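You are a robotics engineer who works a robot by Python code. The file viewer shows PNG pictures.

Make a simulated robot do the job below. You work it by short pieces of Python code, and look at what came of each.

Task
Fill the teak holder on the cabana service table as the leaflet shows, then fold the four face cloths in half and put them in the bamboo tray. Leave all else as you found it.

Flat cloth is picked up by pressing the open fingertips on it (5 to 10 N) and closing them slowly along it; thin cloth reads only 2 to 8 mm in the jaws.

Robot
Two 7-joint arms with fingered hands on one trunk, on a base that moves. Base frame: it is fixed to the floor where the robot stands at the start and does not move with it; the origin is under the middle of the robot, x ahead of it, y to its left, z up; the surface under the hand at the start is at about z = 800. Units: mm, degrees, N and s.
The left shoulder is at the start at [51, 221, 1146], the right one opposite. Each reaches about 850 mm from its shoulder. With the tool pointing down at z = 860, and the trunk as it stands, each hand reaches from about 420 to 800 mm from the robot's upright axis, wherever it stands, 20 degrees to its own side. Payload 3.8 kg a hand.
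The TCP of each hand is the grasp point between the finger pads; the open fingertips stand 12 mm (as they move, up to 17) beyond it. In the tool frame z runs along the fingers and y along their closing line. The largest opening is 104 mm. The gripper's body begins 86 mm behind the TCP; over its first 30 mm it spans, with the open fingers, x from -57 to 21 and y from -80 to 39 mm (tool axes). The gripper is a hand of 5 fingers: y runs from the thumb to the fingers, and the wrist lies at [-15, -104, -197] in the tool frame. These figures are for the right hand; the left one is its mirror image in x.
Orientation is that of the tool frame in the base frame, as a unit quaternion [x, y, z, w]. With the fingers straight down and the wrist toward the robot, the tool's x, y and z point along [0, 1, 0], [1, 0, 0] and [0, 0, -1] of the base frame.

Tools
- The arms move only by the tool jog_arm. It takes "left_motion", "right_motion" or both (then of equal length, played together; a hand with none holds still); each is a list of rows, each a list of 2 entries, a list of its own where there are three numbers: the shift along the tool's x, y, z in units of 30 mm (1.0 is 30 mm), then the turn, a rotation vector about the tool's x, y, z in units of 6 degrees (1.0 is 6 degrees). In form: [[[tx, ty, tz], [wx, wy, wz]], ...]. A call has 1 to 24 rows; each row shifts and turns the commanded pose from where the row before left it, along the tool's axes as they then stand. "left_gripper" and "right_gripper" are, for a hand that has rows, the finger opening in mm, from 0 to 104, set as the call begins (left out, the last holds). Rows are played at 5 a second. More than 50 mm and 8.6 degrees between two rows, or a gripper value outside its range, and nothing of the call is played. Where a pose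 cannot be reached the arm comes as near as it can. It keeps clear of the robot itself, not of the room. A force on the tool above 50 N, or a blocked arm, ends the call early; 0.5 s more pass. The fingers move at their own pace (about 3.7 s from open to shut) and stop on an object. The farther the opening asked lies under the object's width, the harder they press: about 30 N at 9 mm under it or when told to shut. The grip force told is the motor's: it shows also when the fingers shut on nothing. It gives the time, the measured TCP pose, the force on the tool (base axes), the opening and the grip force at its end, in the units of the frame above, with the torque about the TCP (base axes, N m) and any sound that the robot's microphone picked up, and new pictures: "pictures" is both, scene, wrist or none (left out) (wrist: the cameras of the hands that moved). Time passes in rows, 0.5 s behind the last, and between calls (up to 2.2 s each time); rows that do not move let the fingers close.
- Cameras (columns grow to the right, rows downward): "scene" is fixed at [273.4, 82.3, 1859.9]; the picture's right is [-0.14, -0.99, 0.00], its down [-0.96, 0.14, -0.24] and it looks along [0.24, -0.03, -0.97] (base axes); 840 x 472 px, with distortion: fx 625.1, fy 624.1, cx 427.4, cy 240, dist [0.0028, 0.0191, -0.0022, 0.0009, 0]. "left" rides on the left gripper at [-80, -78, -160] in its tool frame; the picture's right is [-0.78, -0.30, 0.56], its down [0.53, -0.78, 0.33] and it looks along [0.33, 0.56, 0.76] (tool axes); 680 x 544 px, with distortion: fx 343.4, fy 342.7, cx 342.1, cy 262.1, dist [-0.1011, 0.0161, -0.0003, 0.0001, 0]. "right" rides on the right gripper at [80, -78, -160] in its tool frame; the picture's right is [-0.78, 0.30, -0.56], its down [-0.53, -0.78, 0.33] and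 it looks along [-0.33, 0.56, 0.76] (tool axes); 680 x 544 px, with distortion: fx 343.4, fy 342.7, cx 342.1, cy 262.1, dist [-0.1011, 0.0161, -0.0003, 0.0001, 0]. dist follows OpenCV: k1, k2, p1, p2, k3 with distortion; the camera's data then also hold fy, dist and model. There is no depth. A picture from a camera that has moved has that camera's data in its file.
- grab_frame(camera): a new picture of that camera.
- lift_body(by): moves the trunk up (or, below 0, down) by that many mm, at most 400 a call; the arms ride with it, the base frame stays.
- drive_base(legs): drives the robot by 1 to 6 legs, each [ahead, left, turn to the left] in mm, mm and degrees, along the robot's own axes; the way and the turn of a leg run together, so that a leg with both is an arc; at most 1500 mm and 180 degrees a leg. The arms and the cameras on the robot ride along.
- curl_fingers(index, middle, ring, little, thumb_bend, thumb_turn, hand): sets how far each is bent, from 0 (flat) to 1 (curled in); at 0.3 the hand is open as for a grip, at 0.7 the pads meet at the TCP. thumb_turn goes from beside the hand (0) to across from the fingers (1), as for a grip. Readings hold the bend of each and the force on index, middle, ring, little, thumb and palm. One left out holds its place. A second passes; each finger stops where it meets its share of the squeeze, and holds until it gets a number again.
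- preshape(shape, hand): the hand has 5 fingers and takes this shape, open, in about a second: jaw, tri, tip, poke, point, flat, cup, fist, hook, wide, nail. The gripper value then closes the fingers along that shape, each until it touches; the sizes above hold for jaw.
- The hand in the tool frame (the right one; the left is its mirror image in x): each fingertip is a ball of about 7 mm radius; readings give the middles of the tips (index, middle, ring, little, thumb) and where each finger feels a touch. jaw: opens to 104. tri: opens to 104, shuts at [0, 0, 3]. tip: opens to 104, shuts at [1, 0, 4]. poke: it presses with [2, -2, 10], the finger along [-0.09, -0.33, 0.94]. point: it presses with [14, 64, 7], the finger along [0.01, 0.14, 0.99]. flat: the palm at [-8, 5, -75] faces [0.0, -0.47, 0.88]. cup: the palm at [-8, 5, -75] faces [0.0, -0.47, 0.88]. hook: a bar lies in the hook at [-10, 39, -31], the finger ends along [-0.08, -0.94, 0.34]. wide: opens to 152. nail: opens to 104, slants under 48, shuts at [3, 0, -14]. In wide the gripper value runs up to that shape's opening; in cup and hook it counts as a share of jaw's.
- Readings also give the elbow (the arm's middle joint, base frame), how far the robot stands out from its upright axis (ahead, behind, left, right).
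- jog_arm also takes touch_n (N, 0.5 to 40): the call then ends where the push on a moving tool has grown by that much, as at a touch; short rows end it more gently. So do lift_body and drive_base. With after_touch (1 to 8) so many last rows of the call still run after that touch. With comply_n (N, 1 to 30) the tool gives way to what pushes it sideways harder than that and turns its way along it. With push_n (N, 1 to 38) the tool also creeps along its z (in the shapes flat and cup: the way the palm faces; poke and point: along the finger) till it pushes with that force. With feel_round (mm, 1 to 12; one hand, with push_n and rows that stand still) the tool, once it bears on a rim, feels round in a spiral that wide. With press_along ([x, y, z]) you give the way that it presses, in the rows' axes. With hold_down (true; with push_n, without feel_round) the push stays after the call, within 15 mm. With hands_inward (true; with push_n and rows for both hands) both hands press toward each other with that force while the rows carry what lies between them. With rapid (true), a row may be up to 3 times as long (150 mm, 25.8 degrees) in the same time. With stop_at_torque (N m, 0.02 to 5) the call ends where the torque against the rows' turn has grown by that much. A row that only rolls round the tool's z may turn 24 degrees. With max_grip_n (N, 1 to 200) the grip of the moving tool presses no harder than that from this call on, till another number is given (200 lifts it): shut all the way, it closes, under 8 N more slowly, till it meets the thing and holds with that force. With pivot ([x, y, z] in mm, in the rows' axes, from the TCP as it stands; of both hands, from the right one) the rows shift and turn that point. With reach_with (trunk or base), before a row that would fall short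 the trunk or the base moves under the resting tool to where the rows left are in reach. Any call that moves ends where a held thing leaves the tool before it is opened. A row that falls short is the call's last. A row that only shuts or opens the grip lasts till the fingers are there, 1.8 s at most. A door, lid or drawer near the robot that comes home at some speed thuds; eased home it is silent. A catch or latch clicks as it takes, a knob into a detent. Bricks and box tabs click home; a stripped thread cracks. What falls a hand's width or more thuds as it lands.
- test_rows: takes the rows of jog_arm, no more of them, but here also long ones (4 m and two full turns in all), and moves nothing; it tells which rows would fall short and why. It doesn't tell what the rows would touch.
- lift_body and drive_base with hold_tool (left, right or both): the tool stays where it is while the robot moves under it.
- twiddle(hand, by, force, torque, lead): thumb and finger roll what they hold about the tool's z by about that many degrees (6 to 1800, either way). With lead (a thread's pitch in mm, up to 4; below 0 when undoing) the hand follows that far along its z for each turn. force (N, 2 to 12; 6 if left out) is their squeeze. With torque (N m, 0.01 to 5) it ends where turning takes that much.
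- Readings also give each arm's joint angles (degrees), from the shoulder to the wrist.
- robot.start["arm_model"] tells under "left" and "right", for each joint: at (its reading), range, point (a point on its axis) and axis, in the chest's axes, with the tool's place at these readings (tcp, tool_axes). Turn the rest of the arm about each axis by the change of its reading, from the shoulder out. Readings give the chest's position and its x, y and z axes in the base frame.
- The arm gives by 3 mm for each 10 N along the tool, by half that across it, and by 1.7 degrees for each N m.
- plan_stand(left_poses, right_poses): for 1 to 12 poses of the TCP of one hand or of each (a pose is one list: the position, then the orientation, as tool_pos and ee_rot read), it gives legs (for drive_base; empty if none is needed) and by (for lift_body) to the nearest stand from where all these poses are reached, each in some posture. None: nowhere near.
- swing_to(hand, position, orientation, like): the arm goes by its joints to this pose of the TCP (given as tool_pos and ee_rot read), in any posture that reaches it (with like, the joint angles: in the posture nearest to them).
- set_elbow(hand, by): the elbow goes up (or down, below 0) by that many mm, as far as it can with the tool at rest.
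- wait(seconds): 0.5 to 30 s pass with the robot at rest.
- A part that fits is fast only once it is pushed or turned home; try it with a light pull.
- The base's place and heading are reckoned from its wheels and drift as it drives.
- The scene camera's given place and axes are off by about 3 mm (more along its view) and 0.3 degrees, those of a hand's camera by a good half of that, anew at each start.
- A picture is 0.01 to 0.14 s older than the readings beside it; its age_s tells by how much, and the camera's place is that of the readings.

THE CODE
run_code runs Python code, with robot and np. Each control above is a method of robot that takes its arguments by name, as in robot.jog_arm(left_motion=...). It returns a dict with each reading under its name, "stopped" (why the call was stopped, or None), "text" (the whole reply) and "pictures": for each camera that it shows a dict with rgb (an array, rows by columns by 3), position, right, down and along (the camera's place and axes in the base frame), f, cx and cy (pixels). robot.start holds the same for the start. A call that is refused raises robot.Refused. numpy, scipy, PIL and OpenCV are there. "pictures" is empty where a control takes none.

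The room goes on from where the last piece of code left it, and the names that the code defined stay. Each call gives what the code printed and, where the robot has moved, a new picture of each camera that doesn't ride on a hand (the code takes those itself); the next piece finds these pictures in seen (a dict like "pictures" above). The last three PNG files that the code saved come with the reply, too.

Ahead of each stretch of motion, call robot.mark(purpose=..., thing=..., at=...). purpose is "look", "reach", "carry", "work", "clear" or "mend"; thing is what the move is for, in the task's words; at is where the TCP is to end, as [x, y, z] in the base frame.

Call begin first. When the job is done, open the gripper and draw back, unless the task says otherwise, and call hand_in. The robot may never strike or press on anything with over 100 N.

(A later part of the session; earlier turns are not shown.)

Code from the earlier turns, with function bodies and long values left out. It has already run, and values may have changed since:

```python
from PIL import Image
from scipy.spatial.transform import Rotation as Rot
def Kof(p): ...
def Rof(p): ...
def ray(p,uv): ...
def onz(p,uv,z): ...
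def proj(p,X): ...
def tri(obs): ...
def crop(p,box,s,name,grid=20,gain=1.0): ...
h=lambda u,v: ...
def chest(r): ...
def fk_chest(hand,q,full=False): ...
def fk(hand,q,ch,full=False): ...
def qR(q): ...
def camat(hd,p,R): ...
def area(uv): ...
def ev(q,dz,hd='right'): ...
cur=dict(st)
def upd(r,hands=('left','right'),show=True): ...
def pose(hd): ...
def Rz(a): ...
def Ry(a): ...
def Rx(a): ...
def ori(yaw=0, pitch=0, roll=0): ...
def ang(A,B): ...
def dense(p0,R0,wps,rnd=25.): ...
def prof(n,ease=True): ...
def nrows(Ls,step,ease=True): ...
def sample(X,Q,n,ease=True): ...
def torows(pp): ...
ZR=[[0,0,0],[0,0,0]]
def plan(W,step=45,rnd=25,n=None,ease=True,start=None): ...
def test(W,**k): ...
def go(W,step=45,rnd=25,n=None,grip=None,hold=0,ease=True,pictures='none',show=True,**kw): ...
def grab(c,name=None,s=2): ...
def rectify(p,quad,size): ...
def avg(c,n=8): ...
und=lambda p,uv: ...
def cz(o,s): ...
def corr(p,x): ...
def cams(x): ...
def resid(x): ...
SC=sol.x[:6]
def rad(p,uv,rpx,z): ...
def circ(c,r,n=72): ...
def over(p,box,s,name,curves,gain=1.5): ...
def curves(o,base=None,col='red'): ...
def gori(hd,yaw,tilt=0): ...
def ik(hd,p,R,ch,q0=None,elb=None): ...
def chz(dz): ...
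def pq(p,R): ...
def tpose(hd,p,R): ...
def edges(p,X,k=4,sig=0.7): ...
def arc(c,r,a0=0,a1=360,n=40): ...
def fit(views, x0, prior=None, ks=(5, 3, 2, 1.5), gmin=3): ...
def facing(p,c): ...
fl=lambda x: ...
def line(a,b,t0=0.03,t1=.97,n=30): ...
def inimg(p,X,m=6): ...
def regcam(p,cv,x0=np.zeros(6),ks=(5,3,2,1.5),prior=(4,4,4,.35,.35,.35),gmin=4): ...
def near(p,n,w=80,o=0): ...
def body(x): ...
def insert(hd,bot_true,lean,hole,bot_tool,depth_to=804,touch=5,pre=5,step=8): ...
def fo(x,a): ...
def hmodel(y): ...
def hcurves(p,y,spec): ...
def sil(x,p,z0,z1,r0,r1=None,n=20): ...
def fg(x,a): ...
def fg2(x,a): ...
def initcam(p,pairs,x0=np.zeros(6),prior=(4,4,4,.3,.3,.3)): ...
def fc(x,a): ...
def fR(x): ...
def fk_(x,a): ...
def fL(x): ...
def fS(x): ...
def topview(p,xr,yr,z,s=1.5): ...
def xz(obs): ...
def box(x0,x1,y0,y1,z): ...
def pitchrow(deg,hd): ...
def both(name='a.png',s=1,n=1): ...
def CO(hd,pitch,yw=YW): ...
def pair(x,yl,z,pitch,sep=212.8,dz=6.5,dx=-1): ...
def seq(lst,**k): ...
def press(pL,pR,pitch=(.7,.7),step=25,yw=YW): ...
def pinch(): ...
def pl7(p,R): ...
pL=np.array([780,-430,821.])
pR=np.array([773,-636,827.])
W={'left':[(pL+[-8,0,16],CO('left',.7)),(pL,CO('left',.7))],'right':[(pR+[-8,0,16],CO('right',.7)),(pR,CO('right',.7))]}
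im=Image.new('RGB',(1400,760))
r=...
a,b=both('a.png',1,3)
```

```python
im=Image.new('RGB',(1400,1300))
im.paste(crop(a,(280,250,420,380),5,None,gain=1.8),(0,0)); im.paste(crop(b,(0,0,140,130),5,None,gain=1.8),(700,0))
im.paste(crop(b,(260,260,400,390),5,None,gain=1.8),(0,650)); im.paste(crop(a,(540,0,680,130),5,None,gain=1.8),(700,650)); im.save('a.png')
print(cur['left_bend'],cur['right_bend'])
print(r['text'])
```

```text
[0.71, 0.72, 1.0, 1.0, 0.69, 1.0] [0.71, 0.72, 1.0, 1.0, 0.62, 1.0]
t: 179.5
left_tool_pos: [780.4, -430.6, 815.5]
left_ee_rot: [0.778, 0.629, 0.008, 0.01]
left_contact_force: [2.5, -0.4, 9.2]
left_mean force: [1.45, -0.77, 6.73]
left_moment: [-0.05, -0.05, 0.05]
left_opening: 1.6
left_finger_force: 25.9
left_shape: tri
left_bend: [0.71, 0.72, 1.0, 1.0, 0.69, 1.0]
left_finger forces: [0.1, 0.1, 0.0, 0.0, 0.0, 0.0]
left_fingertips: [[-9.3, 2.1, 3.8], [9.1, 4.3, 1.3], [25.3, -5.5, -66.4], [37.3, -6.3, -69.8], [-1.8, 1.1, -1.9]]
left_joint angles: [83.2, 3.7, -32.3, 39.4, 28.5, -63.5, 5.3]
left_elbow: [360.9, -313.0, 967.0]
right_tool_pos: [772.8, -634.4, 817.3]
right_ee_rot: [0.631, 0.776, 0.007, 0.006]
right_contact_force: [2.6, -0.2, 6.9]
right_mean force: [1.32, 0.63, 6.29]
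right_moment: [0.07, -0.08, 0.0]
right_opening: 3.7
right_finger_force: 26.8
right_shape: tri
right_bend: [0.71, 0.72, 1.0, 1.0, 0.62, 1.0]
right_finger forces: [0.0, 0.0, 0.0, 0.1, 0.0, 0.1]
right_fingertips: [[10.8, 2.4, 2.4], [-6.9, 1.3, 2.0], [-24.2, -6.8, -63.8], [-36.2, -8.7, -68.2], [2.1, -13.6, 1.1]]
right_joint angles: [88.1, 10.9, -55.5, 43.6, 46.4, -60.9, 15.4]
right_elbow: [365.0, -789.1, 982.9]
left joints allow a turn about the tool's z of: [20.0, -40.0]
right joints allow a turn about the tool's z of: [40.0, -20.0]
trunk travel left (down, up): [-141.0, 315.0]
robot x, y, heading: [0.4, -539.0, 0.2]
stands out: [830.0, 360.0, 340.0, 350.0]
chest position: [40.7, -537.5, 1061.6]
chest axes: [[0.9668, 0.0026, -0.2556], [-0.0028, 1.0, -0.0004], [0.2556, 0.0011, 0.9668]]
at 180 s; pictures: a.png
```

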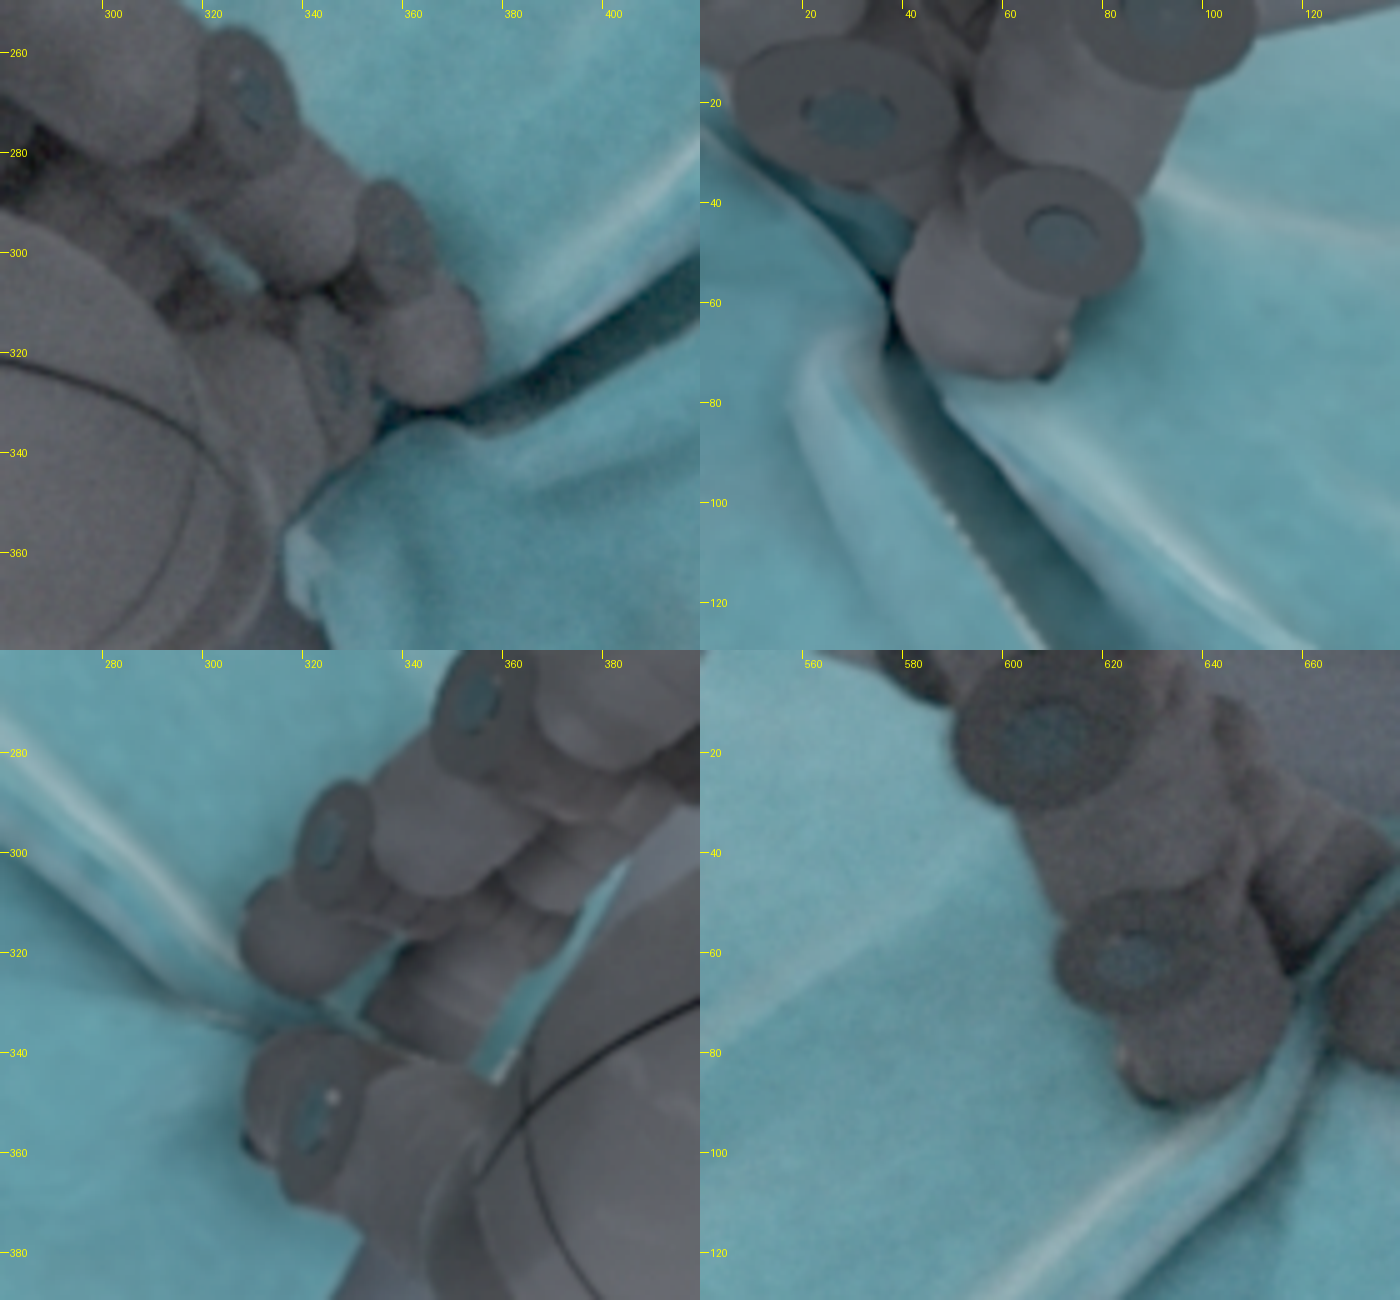

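```python
robot.mark(purpose='mend',thing='teal face cloth',at=[780,-430,815])
r=upd(robot.jog_arm(left_motion=[pitchrow(.15,'left')]*4+[ZR]*3,left_gripper=40,push_n=5),['left'])
hd='left'; p,R=pose(hd)
print('load offset x',round(-1000*cur[hd+'_moment'][1]/cur[hd+'_contact_force'][2],1),cur[hd+'_fingertips'],'pitch',np.degrees(np.arcsin(R[0,2])))
print((np.array(cur[hd+'_fingertips'])@R.T+p).round(1)[[0,1,4]].tolist())
a,b=both('a.png',1,3)
```

```text
t 181.8 stopped: None | base [0.4, -538.9, 0.2] chest [41.4, -537.6, 1061.3]
  left {'tool_pos': [780.4, -430.2, 813.5], 'contact_force': [1.1, 0.5, 3.9], 'moment': [-0.04, -0.07, 0.03], 'opening': 21.2, 'finger_force': 4.8, 'finger forces': [0.0, 0.0, 0.1, 0.0, 0.0, 0.1], 'joint angles': [82.8, 3.9, -32.2, 39.8, 28.5, -63.5, 5.3]}
load offset x 17.9 [[-7.7, 19.8, 3.0], [8.8, 15.7, 1.2], [24.8, -7.4, -62.9], [35.0, -8.1, -66.9], [-1.6, -5.0, -1.7]] pitch 1.5765678662638072
[[798.2, -441.9, 811.1], [797.6, -424.9, 812.7], [775.1, -430.7, 815.1]]
at 182 s; pictures: scene, a.png
```

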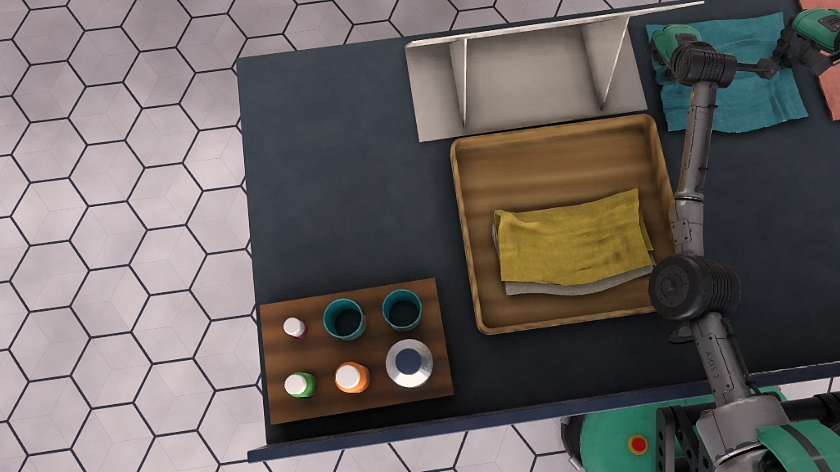

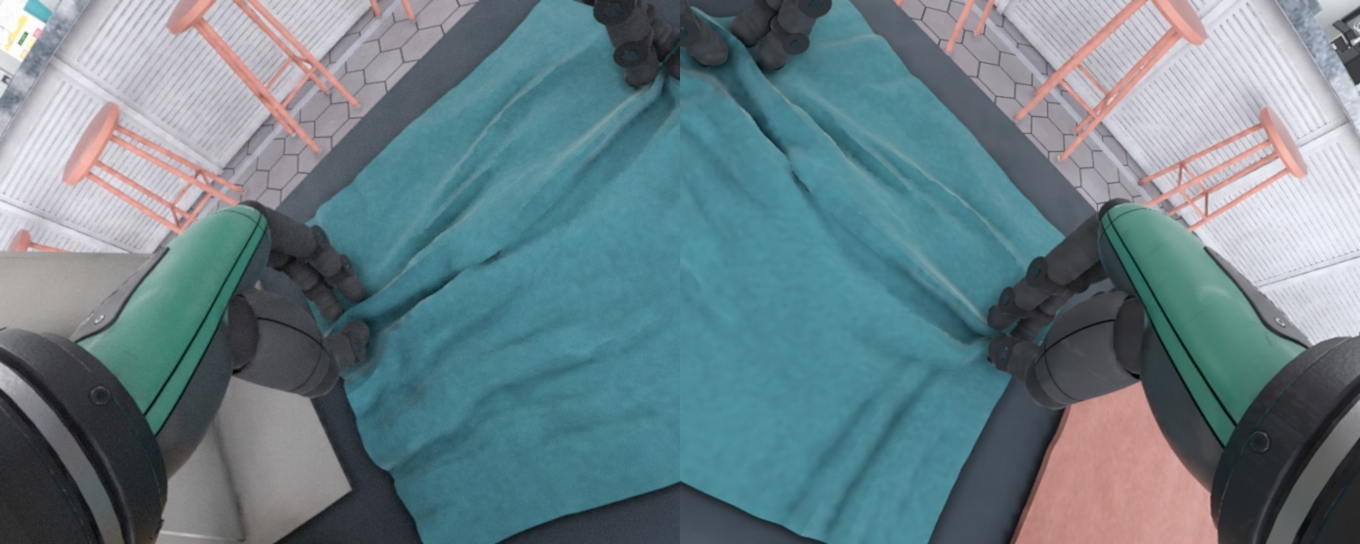

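```python
im=Image.new('RGB',(1400,1300))
im.paste(crop(a,(290,260,430,390),5,None,gain=1.8),(0,0)); im.paste(crop(b,(0,0,140,130),5,None,gain=1.8),(700,0))
im.paste(topview(a,(680,900),(-600,-370),806,3),(0,650)); im.paste(topview(b,(680,900),(-600,-370),813,3),(700,650)); im.save('a.png')
print(cur['left_bend'])
r=robot.wait(seconds=0.5) if False else None
```

```text
[0.61, 0.65, 0.99, 1.0, 0.65, 1.0]
at 182 s; pictures: a.png
```

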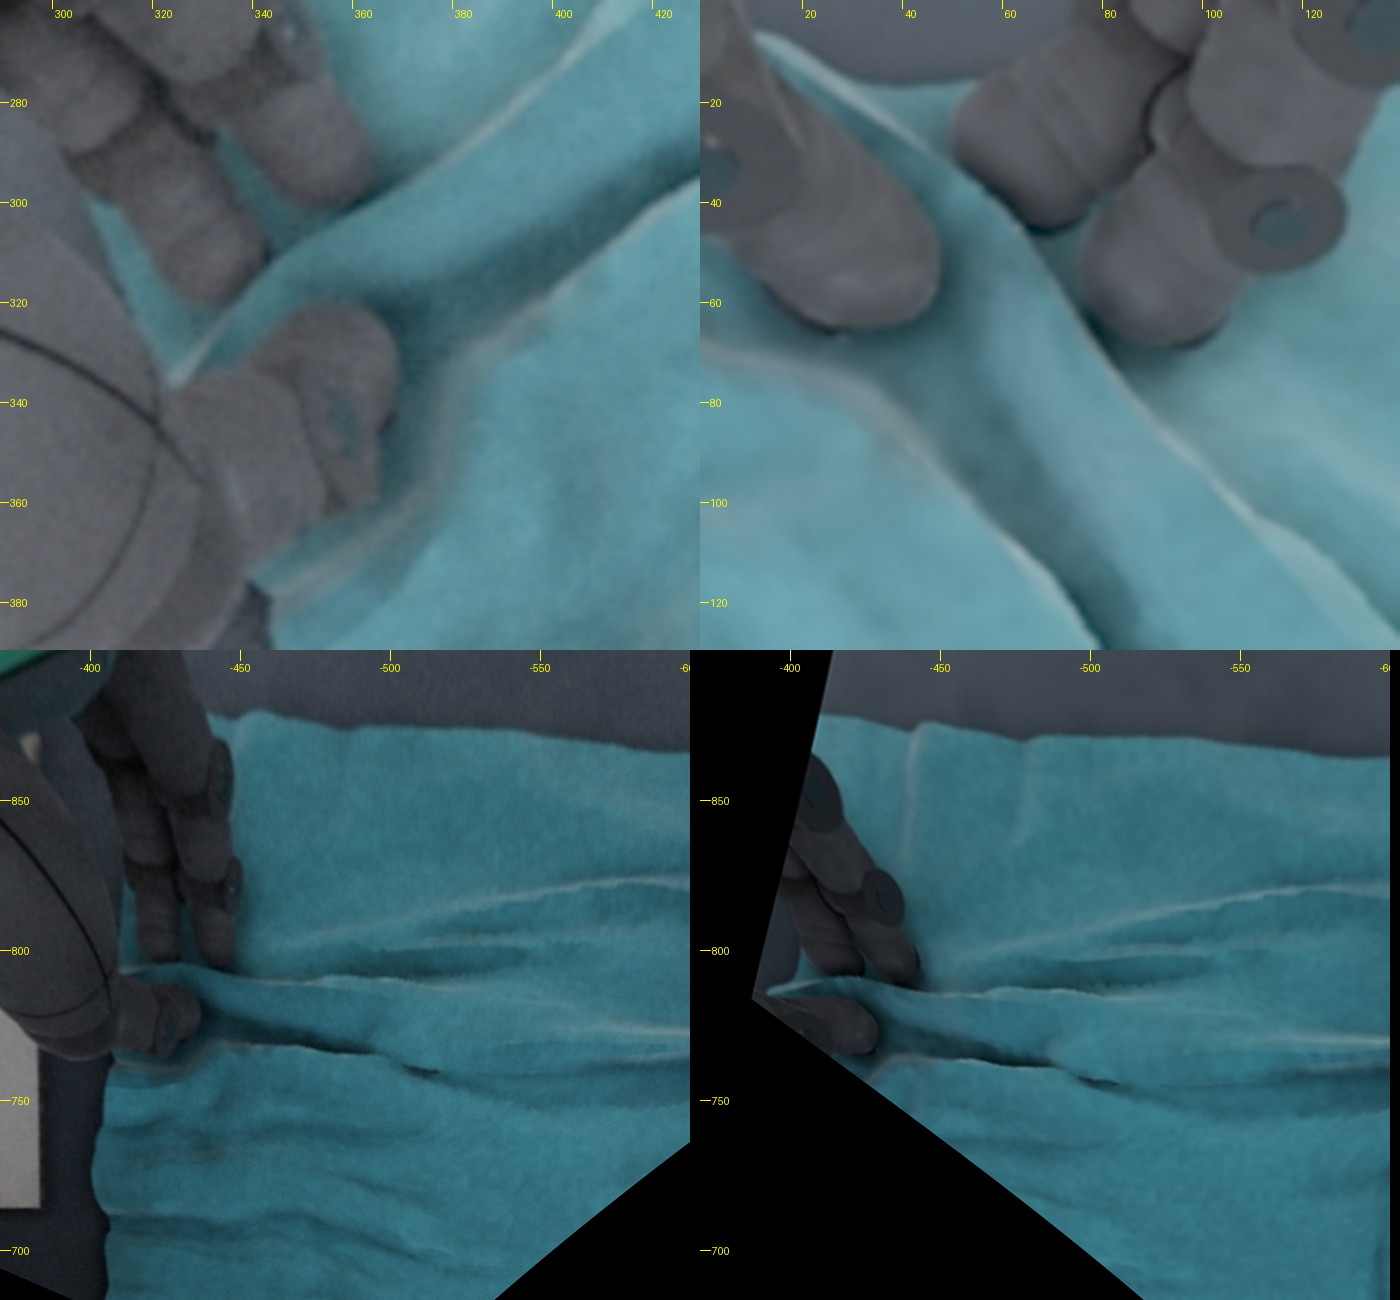

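```python
robot.mark(purpose='mend',thing='teal face cloth',at=[774,-431,828])
r=go({'left':[(np.array([779,-431,826.]),CO('left',1.6)),(np.array([774,-431,829.]),CO('left',1.6))]},step=8,rnd=3,grip={'left':35},hold=1)
hd='left'; p,R=pose(hd); print(cur['left_fingertips'],cur['left_bend'])
print((np.array(cur[hd+'_fingertips'])@R.T+p).round(1)[[0,1,4]].tolist())
a=avg('left',3); b=avg('right',3)
im=Image.new('RGB',(1400,1450))
im.paste(crop(a,(290,260,430,400),5,None,gain=1.8),(0,0)); im.paste(crop(b,(0,0,140,140),5,None,gain=1.8),(700,0))
im.paste(topview(a,(650,900),(-600,-370),806,3),(0,700)); im.paste(topview(b,(650,900),(-600,-370),813,3),(700,700)); im.save('a.png')
```

```text
t 183.2 stopped: None | base [0.4, -538.9, 0.2] chest [41.7, -537.6, 1061.3]
  left {'tool_pos': [772.7, -431.1, 826.6], 'contact_force': [0.1, -0.1, -0.1], 'moment': [0.02, 0.01, 0.01], 'opening': 33.8, 'finger_force': 0.0, 'finger forces': [0.1, 0.1, 0.0, 0.0, 0.1, 0.0], 'joint angles': [81.7, 5.2, -32.4, 45.4, 27.7, -67.2, 7.1]}
[[-8.3, 25.3, 3.7], [9.1, 25.3, 3.5], [24.4, -6.0, -55.8], [36.2, -8.7, -62.4], [-0.3, -25.7, 2.5]] [0.56, 0.56, 0.95, 0.96, 0.57, 1.0]
[[795.8, -444.5, 823.5], [799.4, -427.5, 823.8], [747.6, -426.0, 823.5]]
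at 183 s; pictures: scene, a.png
```

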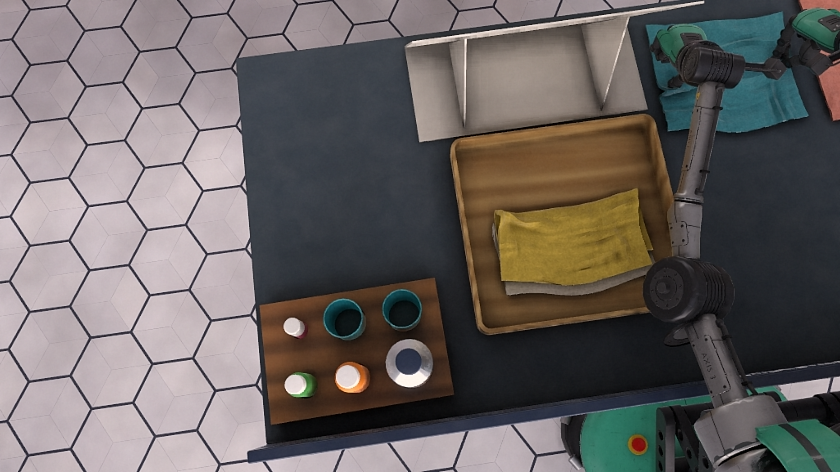

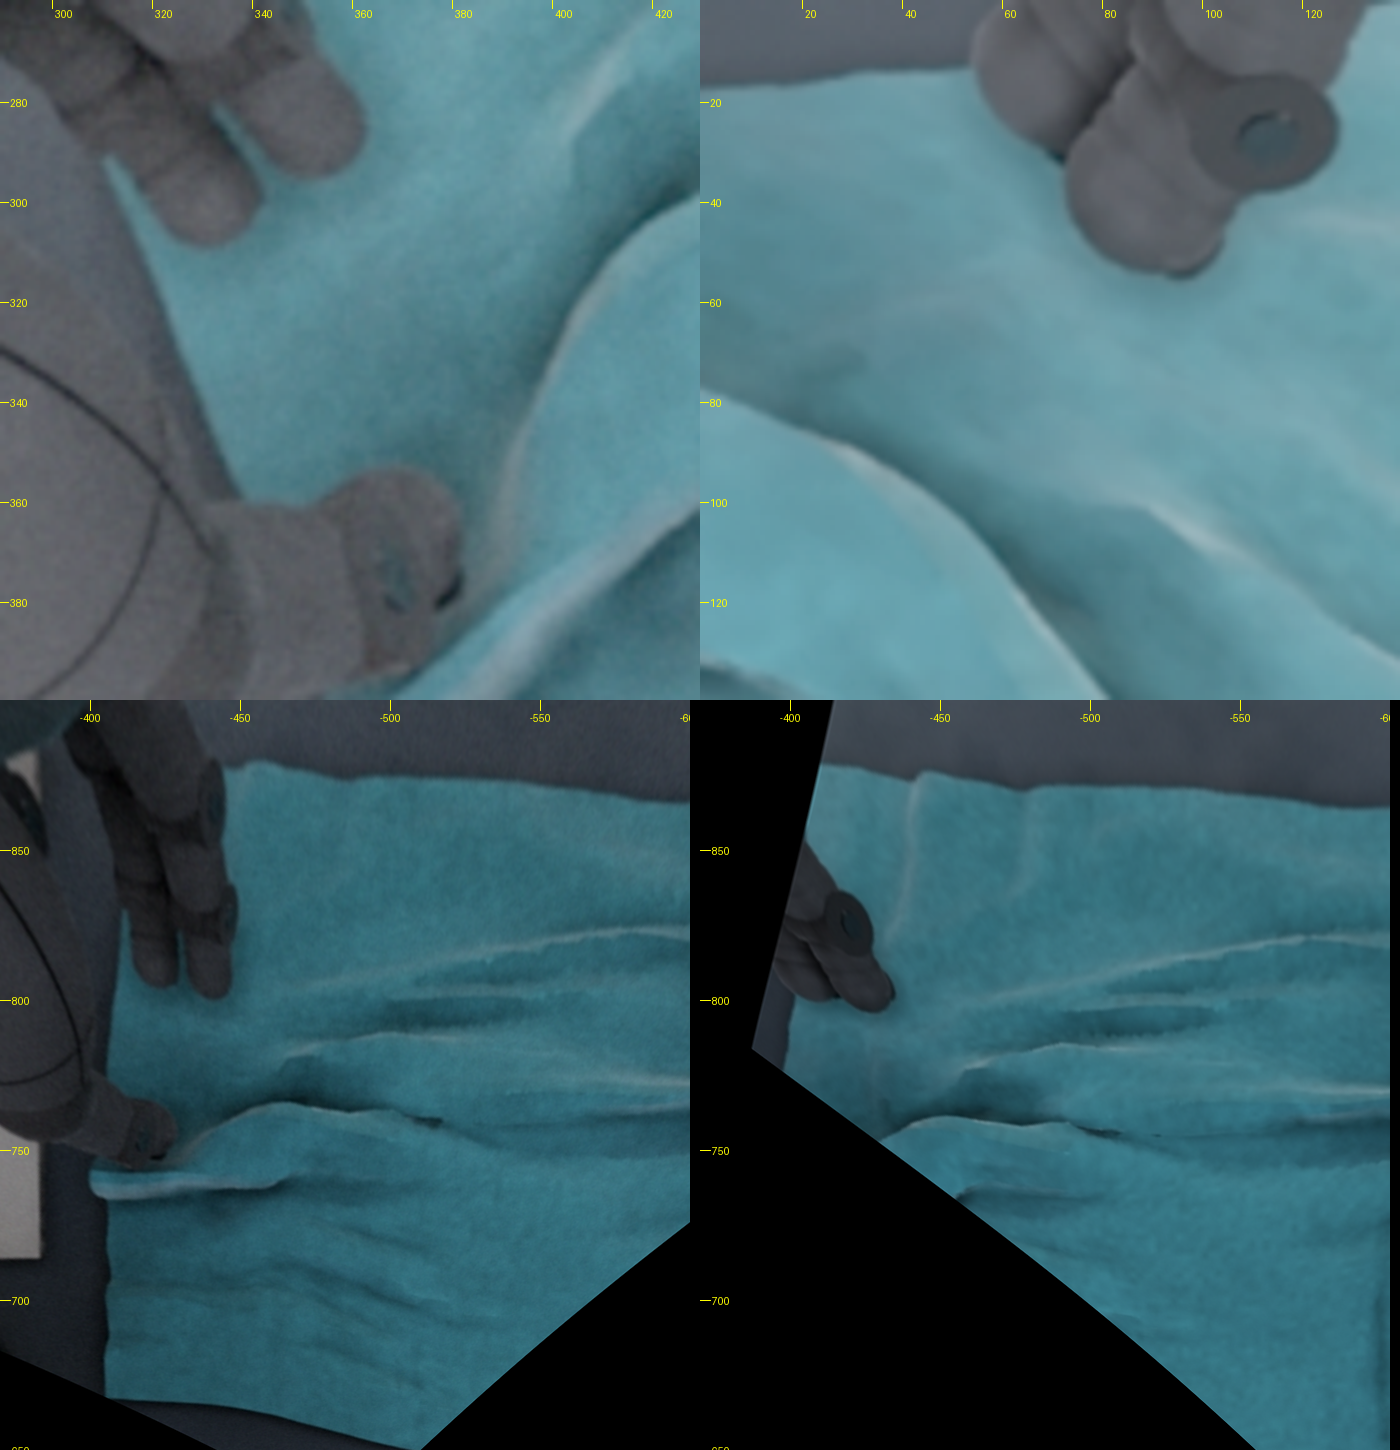

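```python
robot.mark(purpose='mend',thing='teal face cloth',at=[750,-431,814])
r=go({'left':[(np.array([764,-431,821.]),CO('left',1.5)),(np.array([750,-431,819.]),CO('left',1.5))]},step=7,rnd=5,grip={'left':45})
r=upd(robot.jog_arm(left_motion=[ZR]*5,push_n=7),['left'])
hd='left'; p,R=pose(hd); print(cur['left_fingertips'],cur['left_bend'])
print('load offset x',round(-1000*cur[hd+'_moment'][1]/cur[hd+'_contact_force'][2],1))
print((np.array(cur[hd+'_fingertips'])@R.T+p).round(1)[[0,1,4]].tolist())
a=avg('left',3); b=avg('right',3)
im=Image.new('RGB',(1400,1500))
im.paste(crop(a,(290,260,490,460),3.5,None,gain=1.8),(0,0)); im.paste(crop(corr(avg('scene',3),SC),(630,0,770,150),4.6,None,gain=1.4),(700,0))
im.paste(topview(a,(630,900),(-600,-370),804,3),(0,700)); im.paste(topview(b,(630,900),(-600,-370),811,3),(700,700)); im.save('a.png')
```

```text
t 184.5 stopped: None | base [0.4, -538.9, 0.1] chest [41.7, -537.6, 1061.3]
  left {'tool_pos': [750.7, -431.4, 819.5], 'contact_force': [1.3, -0.6, 0.9], 'moment': [0.03, 0.05, 0.02], 'opening': 43.7, 'finger_force': 0.0, 'finger forces': [0.1, 0.0, 0.0, 0.0, 0.1, 0.0], 'joint angles': [75.9, 8.4, -32.5, 56.8, 26.9, -71.0, 10.2]}
t 186.0 stopped: None | base [0.4, -538.9, 0.1] chest [41.2, -537.8, 1061.4]
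  left {'tool_pos': [750.8, -431.9, 817.3], 'contact_force': [2.1, -1.7, 6.9], 'moment': [0.05, 0.22, 0.05], 'opening': 43.5, 'finger_force': 0.0, 'finger forces': [0.1, 0.1, 0.0, 0.0, 0.0, 0.1], 'joint angles': [75.8, 8.3, -32.5, 56.3, 26.9, -70.7, 10.1]}
[[-7.9, 28.6, 3.8], [9.5, 30.0, 3.6], [24.4, -6.0, -55.8], [36.2, -8.7, -62.4], [-0.2, -30.1, 3.6]] [0.53, 0.53, 0.95, 0.96, 0.54, 1.0]
load offset x -31.9
[[777.2, -445.6, 814.1], [782.2, -428.9, 814.4], [721.4, -425.8, 813.0]]
at 186 s; pictures: scene, a.png
```

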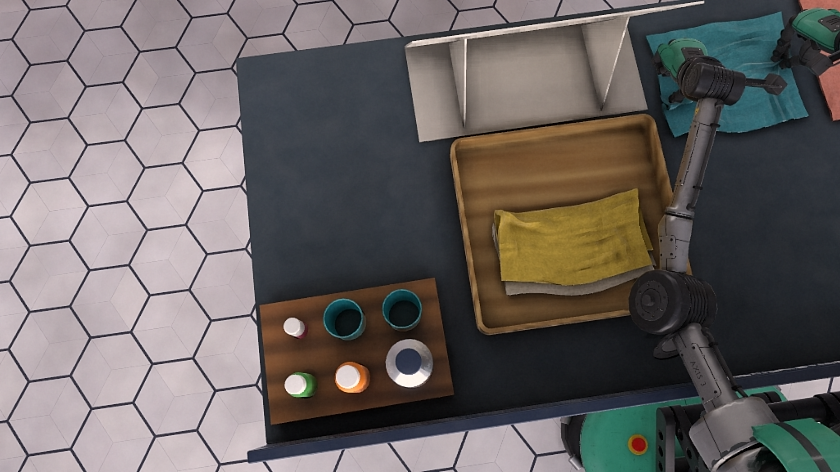

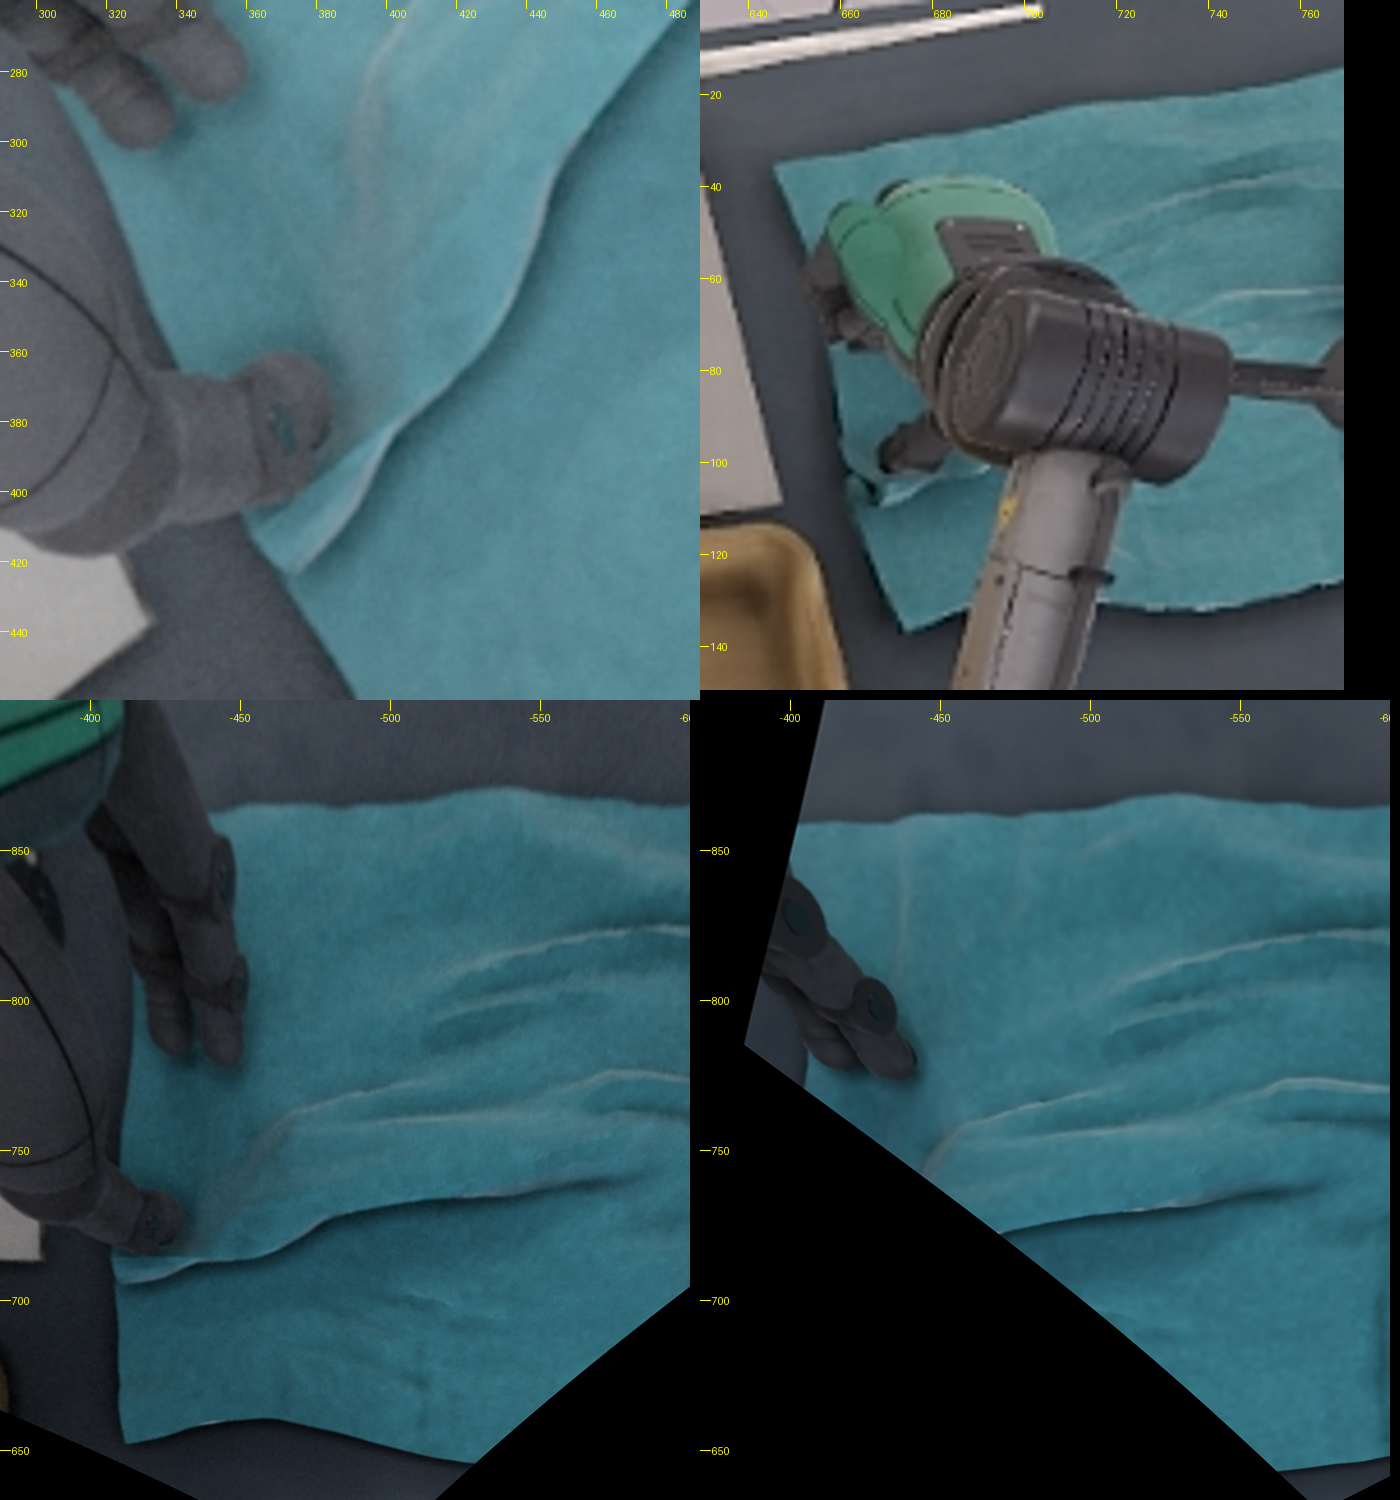

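```python
ch=chest(cur); print(cur['left_elbow'])
q=None
for (x,y,z,pi) in((750,-432,817,1.5),(680,-440,815,1.5),(620,-440,815,1.5),(620,-440,815,-8),(600,-440,817,-10),(654,-440,822,15)):
    q,e=ik('left',np.array([x,y,z],float),CO('left',pi),ch,q); o=fk('left',q,ch,True)[2]
    print(x,z,pi,f'e={e:.1f} q={q.round(0)} elb={o[3].round(0)} sh={o[1].round(0)} wr={o[5].round(0)}')
```

```text
[347.0, -290.2, 932.0]
750 817 1.5 e=0.0 q=[ 75.   8. -33.  57.  27. -71.  10.] elb=[ 345. -289.  931.] sh=[  79. -317. 1051.] wr=[ 646. -396. 1012.]
680 815 1.5 e=0.0 q=[ 64.  15. -33.  82.  25. -81.  18.] elb=[ 311. -256.  882.] sh=[  79. -317. 1051.] wr=[ 576. -404. 1010.]
620 815 1.5 e=0.0 q=[ 56.  20. -32.  99.  24. -87.  23.] elb=[ 281. -233.  855.] sh=[  79. -317. 1051.] wr=[ 516. -404. 1010.]
620 815 -8 e=0.0 q=[ 61.  16. -31.  91.  29. -94.  21.] elb=[ 302. -248.  873.] sh=[  79. -317. 1051.] wr=[ 549. -404. 1024.]
600 817 -10 e=0.0 q=[ 60.  17. -31.  94.  30. -97.  23.] elb=[ 297. -245.  868.] sh=[  79. -317. 1051.] wr=[ 537. -404. 1028.]
654 822 15 e=0.0 q=[ 52.  21. -33. 101.  16. -73.  24.] elb=[ 268. -226.  846.] sh=[  79. -317. 1051.] wr=[ 507. -404.  987.]
at 186 s; pictures: none, as the robot has not moved
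```

```python
robot.mark(purpose='mend',thing='teal face cloth',at=[679,-440,816])
r=go({'left':[(np.array([751,-432,830.]),CO('left',1.5)),(np.array([745,-434,840.]),CO('left',1.5))]},step=12,rnd=5)
r=upd(robot.set_elbow(hand='left',by=95),['left']); print(cur['left_elbow'])
ch=chest(cur); q=None
for (x,y,z,pi) in((680,-440,815,1.5),(615,-440,815,1.5)):
    q,e=ik('left',np.array([x,y,z],float),CO('left',pi),ch,q); o=fk('left',q,ch,True)[2]
    print(x,z,pi,f'e={e:.1f} q={q.round(0)} elb={o[3].round(0)}')
```

```text
t 187.9 stopped: None | base [0.4, -538.9, 0.2] chest [41.6, -537.6, 1061.3]
  left {'tool_pos': [745.4, -433.6, 835.6], 'contact_force': [-0.1, 0.2, -0.2], 'moment': [-0.04, -0.02, -0.02], 'opening': 44.4, 'finger_force': 0.0, 'finger forces': [0.0, 0.0, 0.0, 0.0, 0.0, 0.1], 'joint angles': [75.9, 8.8, -32.2, 59.9, 26.4, -73.7, 11.7]}
t 189.4 stopped: None | base [0.4, -538.9, 0.2] chest [41.7, -537.6, 1061.0]
  left {'tool_pos': [744.7, -433.4, 835.0], 'contact_force': [0.3, -0.4, -0.2], 'moment': [0.04, 0.04, 0.01], 'opening': 44.4, 'finger_force': 0.0, 'finger forces': [0.0, 0.1, 0.1, 0.1, 0.0, 0.1], 'joint angles': [98.3, 23.1, -81.6, 59.9, 63.8, -57.4, 29.0]}
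[358.0, -229.0, 1023.0]
680 815 1.5 e=0.0 q=[ 95.  34. -83.  82.  57. -60.  43.] elb=[ 336. -179. 1011.]
615 815 1.5 e=0.0 q=[ 94.  42. -84. 101.  52. -65.  52.] elb=[ 312. -142. 1010.]
at 189 s; pictures: scene
```

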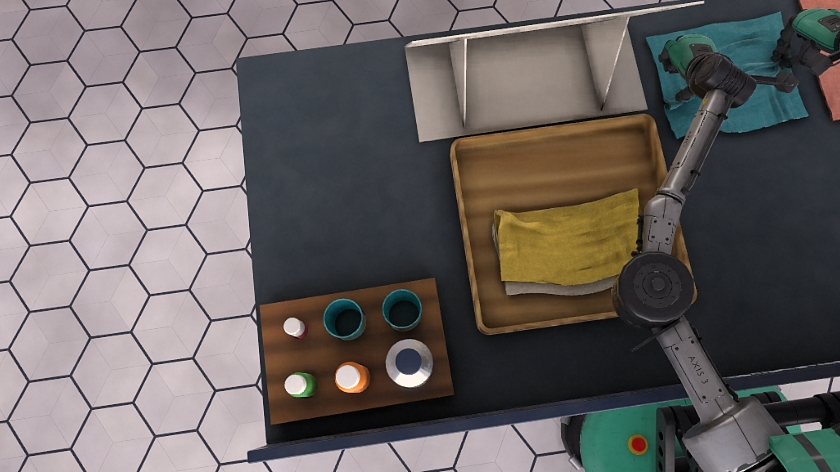

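```python
a=avg('left',3); b=avg('right',3)
im=Image.new('RGB',(1400,900))
im.paste(topview(a,(610,900),(-600,-370),804,3),(0,0)); im.paste(crop(corr(avg('scene',3),SC),(630,0,770,170),5,None,gain=1.4),(700,0)); im.save('a.png')
```

```text
at 189 s; pictures: a.png
```

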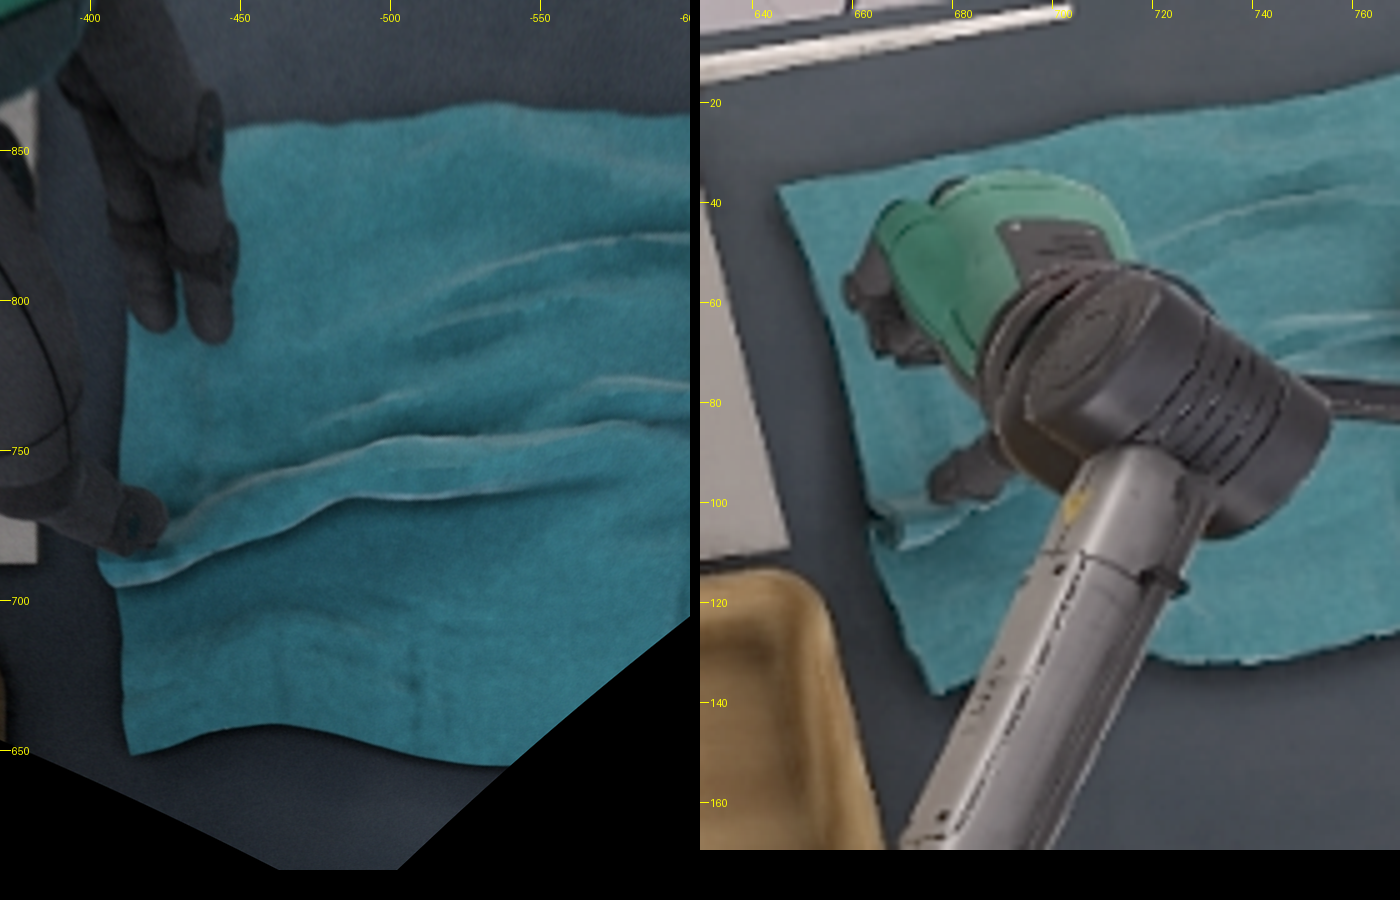

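```python
robot.mark(purpose='mend',thing='teal face cloth',at=[677,-438,816])
Rq=CO('left',2.5)
r=go({'left':[(np.array([740,-435,849.]),Rq),(np.array([679,-438,849.]),Rq),(np.array([677,-438,819.]),Rq)]},step=20,rnd=10,grip={'left':12})
r=upd(robot.jog_arm(left_motion=[ZR]*4,push_n=3),['left']); print(cur['left_elbow'])
p,R=pose('left'); d=R.T@np.array([-1,0.03,0]); d[2]=0; d/=np.linalg.norm(d)
robot.mark(purpose='mend',thing='teal face cloth',at=[619,-436,814])
r=upd(robot.jog_arm(left_motion=[[(d*s/30).round(4).tolist(),[0,0,0]] for s in (5,9,11,11,11,8,4)],push_n=3),['left']); print(cur['left_elbow'],cur['left_fingertips'])
a=avg('left',3); b=avg('right',3)
im=Image.new('RGB',(1400,1000))
im.paste(topview(a,(570,900),(-600,-370),804,3),(0,0)); im.paste(crop(corr(avg('scene',3),SC),(630,0,770,190),5,None,gain=1.4),(700,0)); im.save('a.png')
```

```text
t 191.2 stopped: None | base [0.4, -538.9, 0.2] chest [41.6, -537.5, 1060.6]
  left {'tool_pos': [677.3, -438.6, 819.7], 'contact_force': [0.3, 0.0, 0.2], 'moment': [0.01, 0.05, -0.01], 'opening': 10.8, 'finger_force': 0.1, 'finger forces': [0.0, 0.1, 0.0, 0.0, 0.0, 0.0], 'joint angles': [96.0, 34.9, -83.6, 84.7, 56.1, -60.2, 44.1]}
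t 192.2 stopped: None | base [0.4, -538.9, 0.2] chest [41.5, -537.5, 1060.7]
  left {'tool_pos': [677.2, -438.7, 815.0], 'contact_force': [-0.2, -0.4, 0.5], 'moment': [0.05, -0.01, 0.03], 'opening': 10.8, 'finger_force': 0.1, 'finger forces': [0.1, 0.1, 0.0, 0.0, 0.1, 0.0], 'joint angles': [95.5, 34.9, -83.8, 84.5, 55.7, -59.8, 44.2]}
[333.0, -173.0, 1011.1]
t 194.2 stopped: None | base [0.4, -538.9, 0.1] chest [41.5, -537.6, 1060.7]
  left {'tool_pos': [619.8, -437.5, 810.9], 'contact_force': [4.6, -0.8, 4.8], 'moment': [0.01, -0.04, 0.01], 'opening': 10.6, 'finger_force': 0.1, 'finger forces': [0.0, 0.0, 0.0, 0.0, 0.0, 0.1], 'joint angles': [93.2, 42.7, -83.4, 100.6, 50.7, -63.5, 52.4]}
[309.9, -140.0, 1005.9] [[-8.8, 13.9, 4.9], [8.9, 13.0, 4.3], [25.5, -7.2, -54.9], [36.0, -8.5, -62.2], [-0.3, -11.9, 2.4]]
at 194 s; pictures: scene, a.png
```

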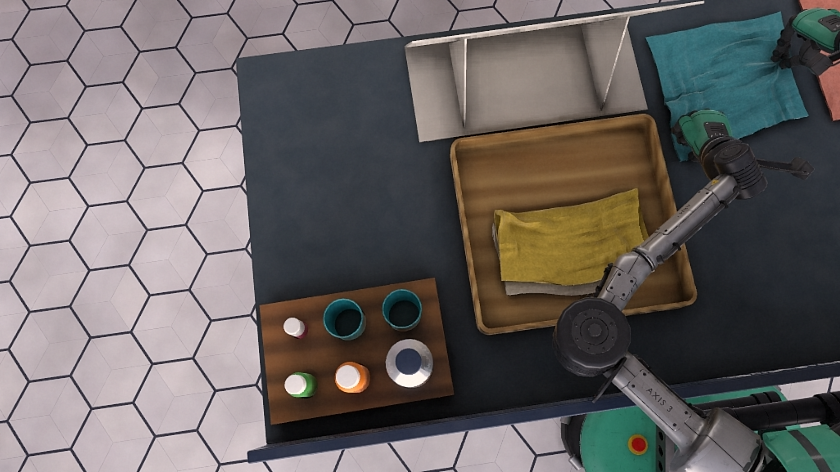

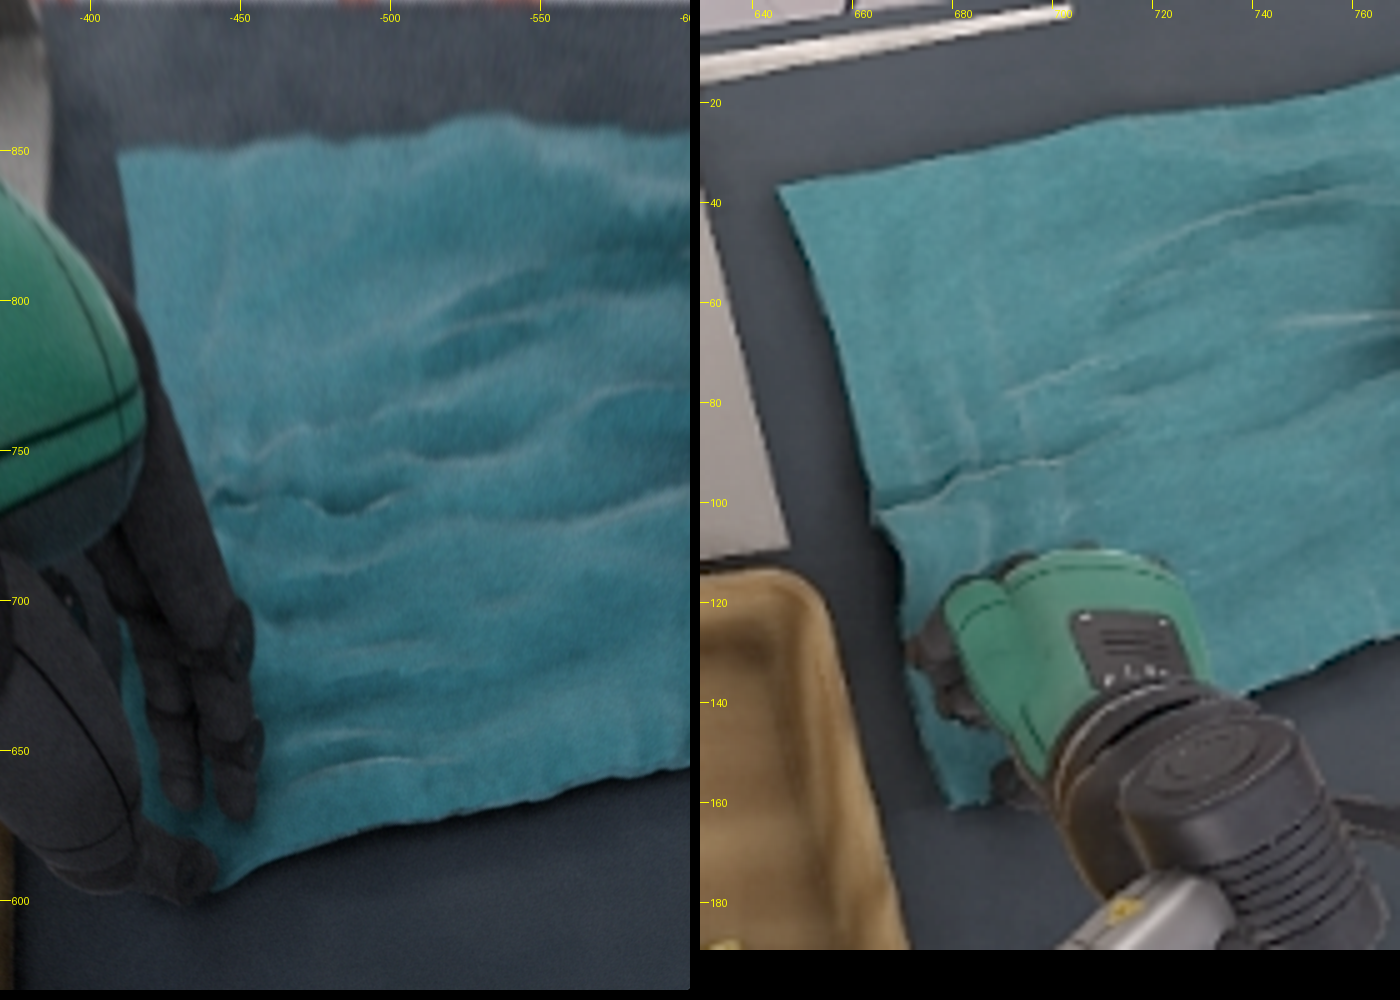

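```python
Sx=corr(avg('scene',3),SC)
for uv in((645.5,36.5),(680,161.5),(665,102),(678,97)): print(onz(Sx,uv,804).round(1))
robot.mark(purpose='mend',thing='teal face cloth',at=[732,-438,813])
Rq=CO('left',1.4)
r=go({'left':[(np.array([622,-437,826.]),CO('left',2.5)),(np.array([660,-438,842.]),Rq),(np.array([730,-438,842.]),Rq),(np.array([732,-438,821.]),Rq)]},step=24,rnd=10,grip={'left':42})
a=avg('left',3); b=avg('right',3)
im=Image.new('RGB',(1400,1000))
im.paste(topview(a,(570,900),(-600,-370),802,3),(0,0)); im.paste(crop(corr(avg('scene',3),SC),(630,0,770,190),5,None,gain=1.4),(700,0)); im.save('a.png')
```

```text
[ 863.5 -409.9  804. ]
[ 610.3 -415.9  804. ]
[ 727.3 -415.8  804. ]
[ 733.6 -441.5  804. ]
t 196.5 stopped: None | base [0.4, -538.9, 0.2] chest [42.0, -537.5, 1059.9]
  left {'tool_pos': [731.0, -437.5, 817.9], 'contact_force': [0.3, 0.2, 0.2], 'moment': [-0.01, 0.06, -0.02], 'opening': 43.7, 'finger_force': 0.0, 'finger forces': [0.1, 0.0, 0.0, 0.1, 0.1, 0.0], 'joint angles': [96.2, 25.0, -81.3, 64.9, 60.7, -57.9, 32.4]}
at 197 s; pictures: scene, a.png
```

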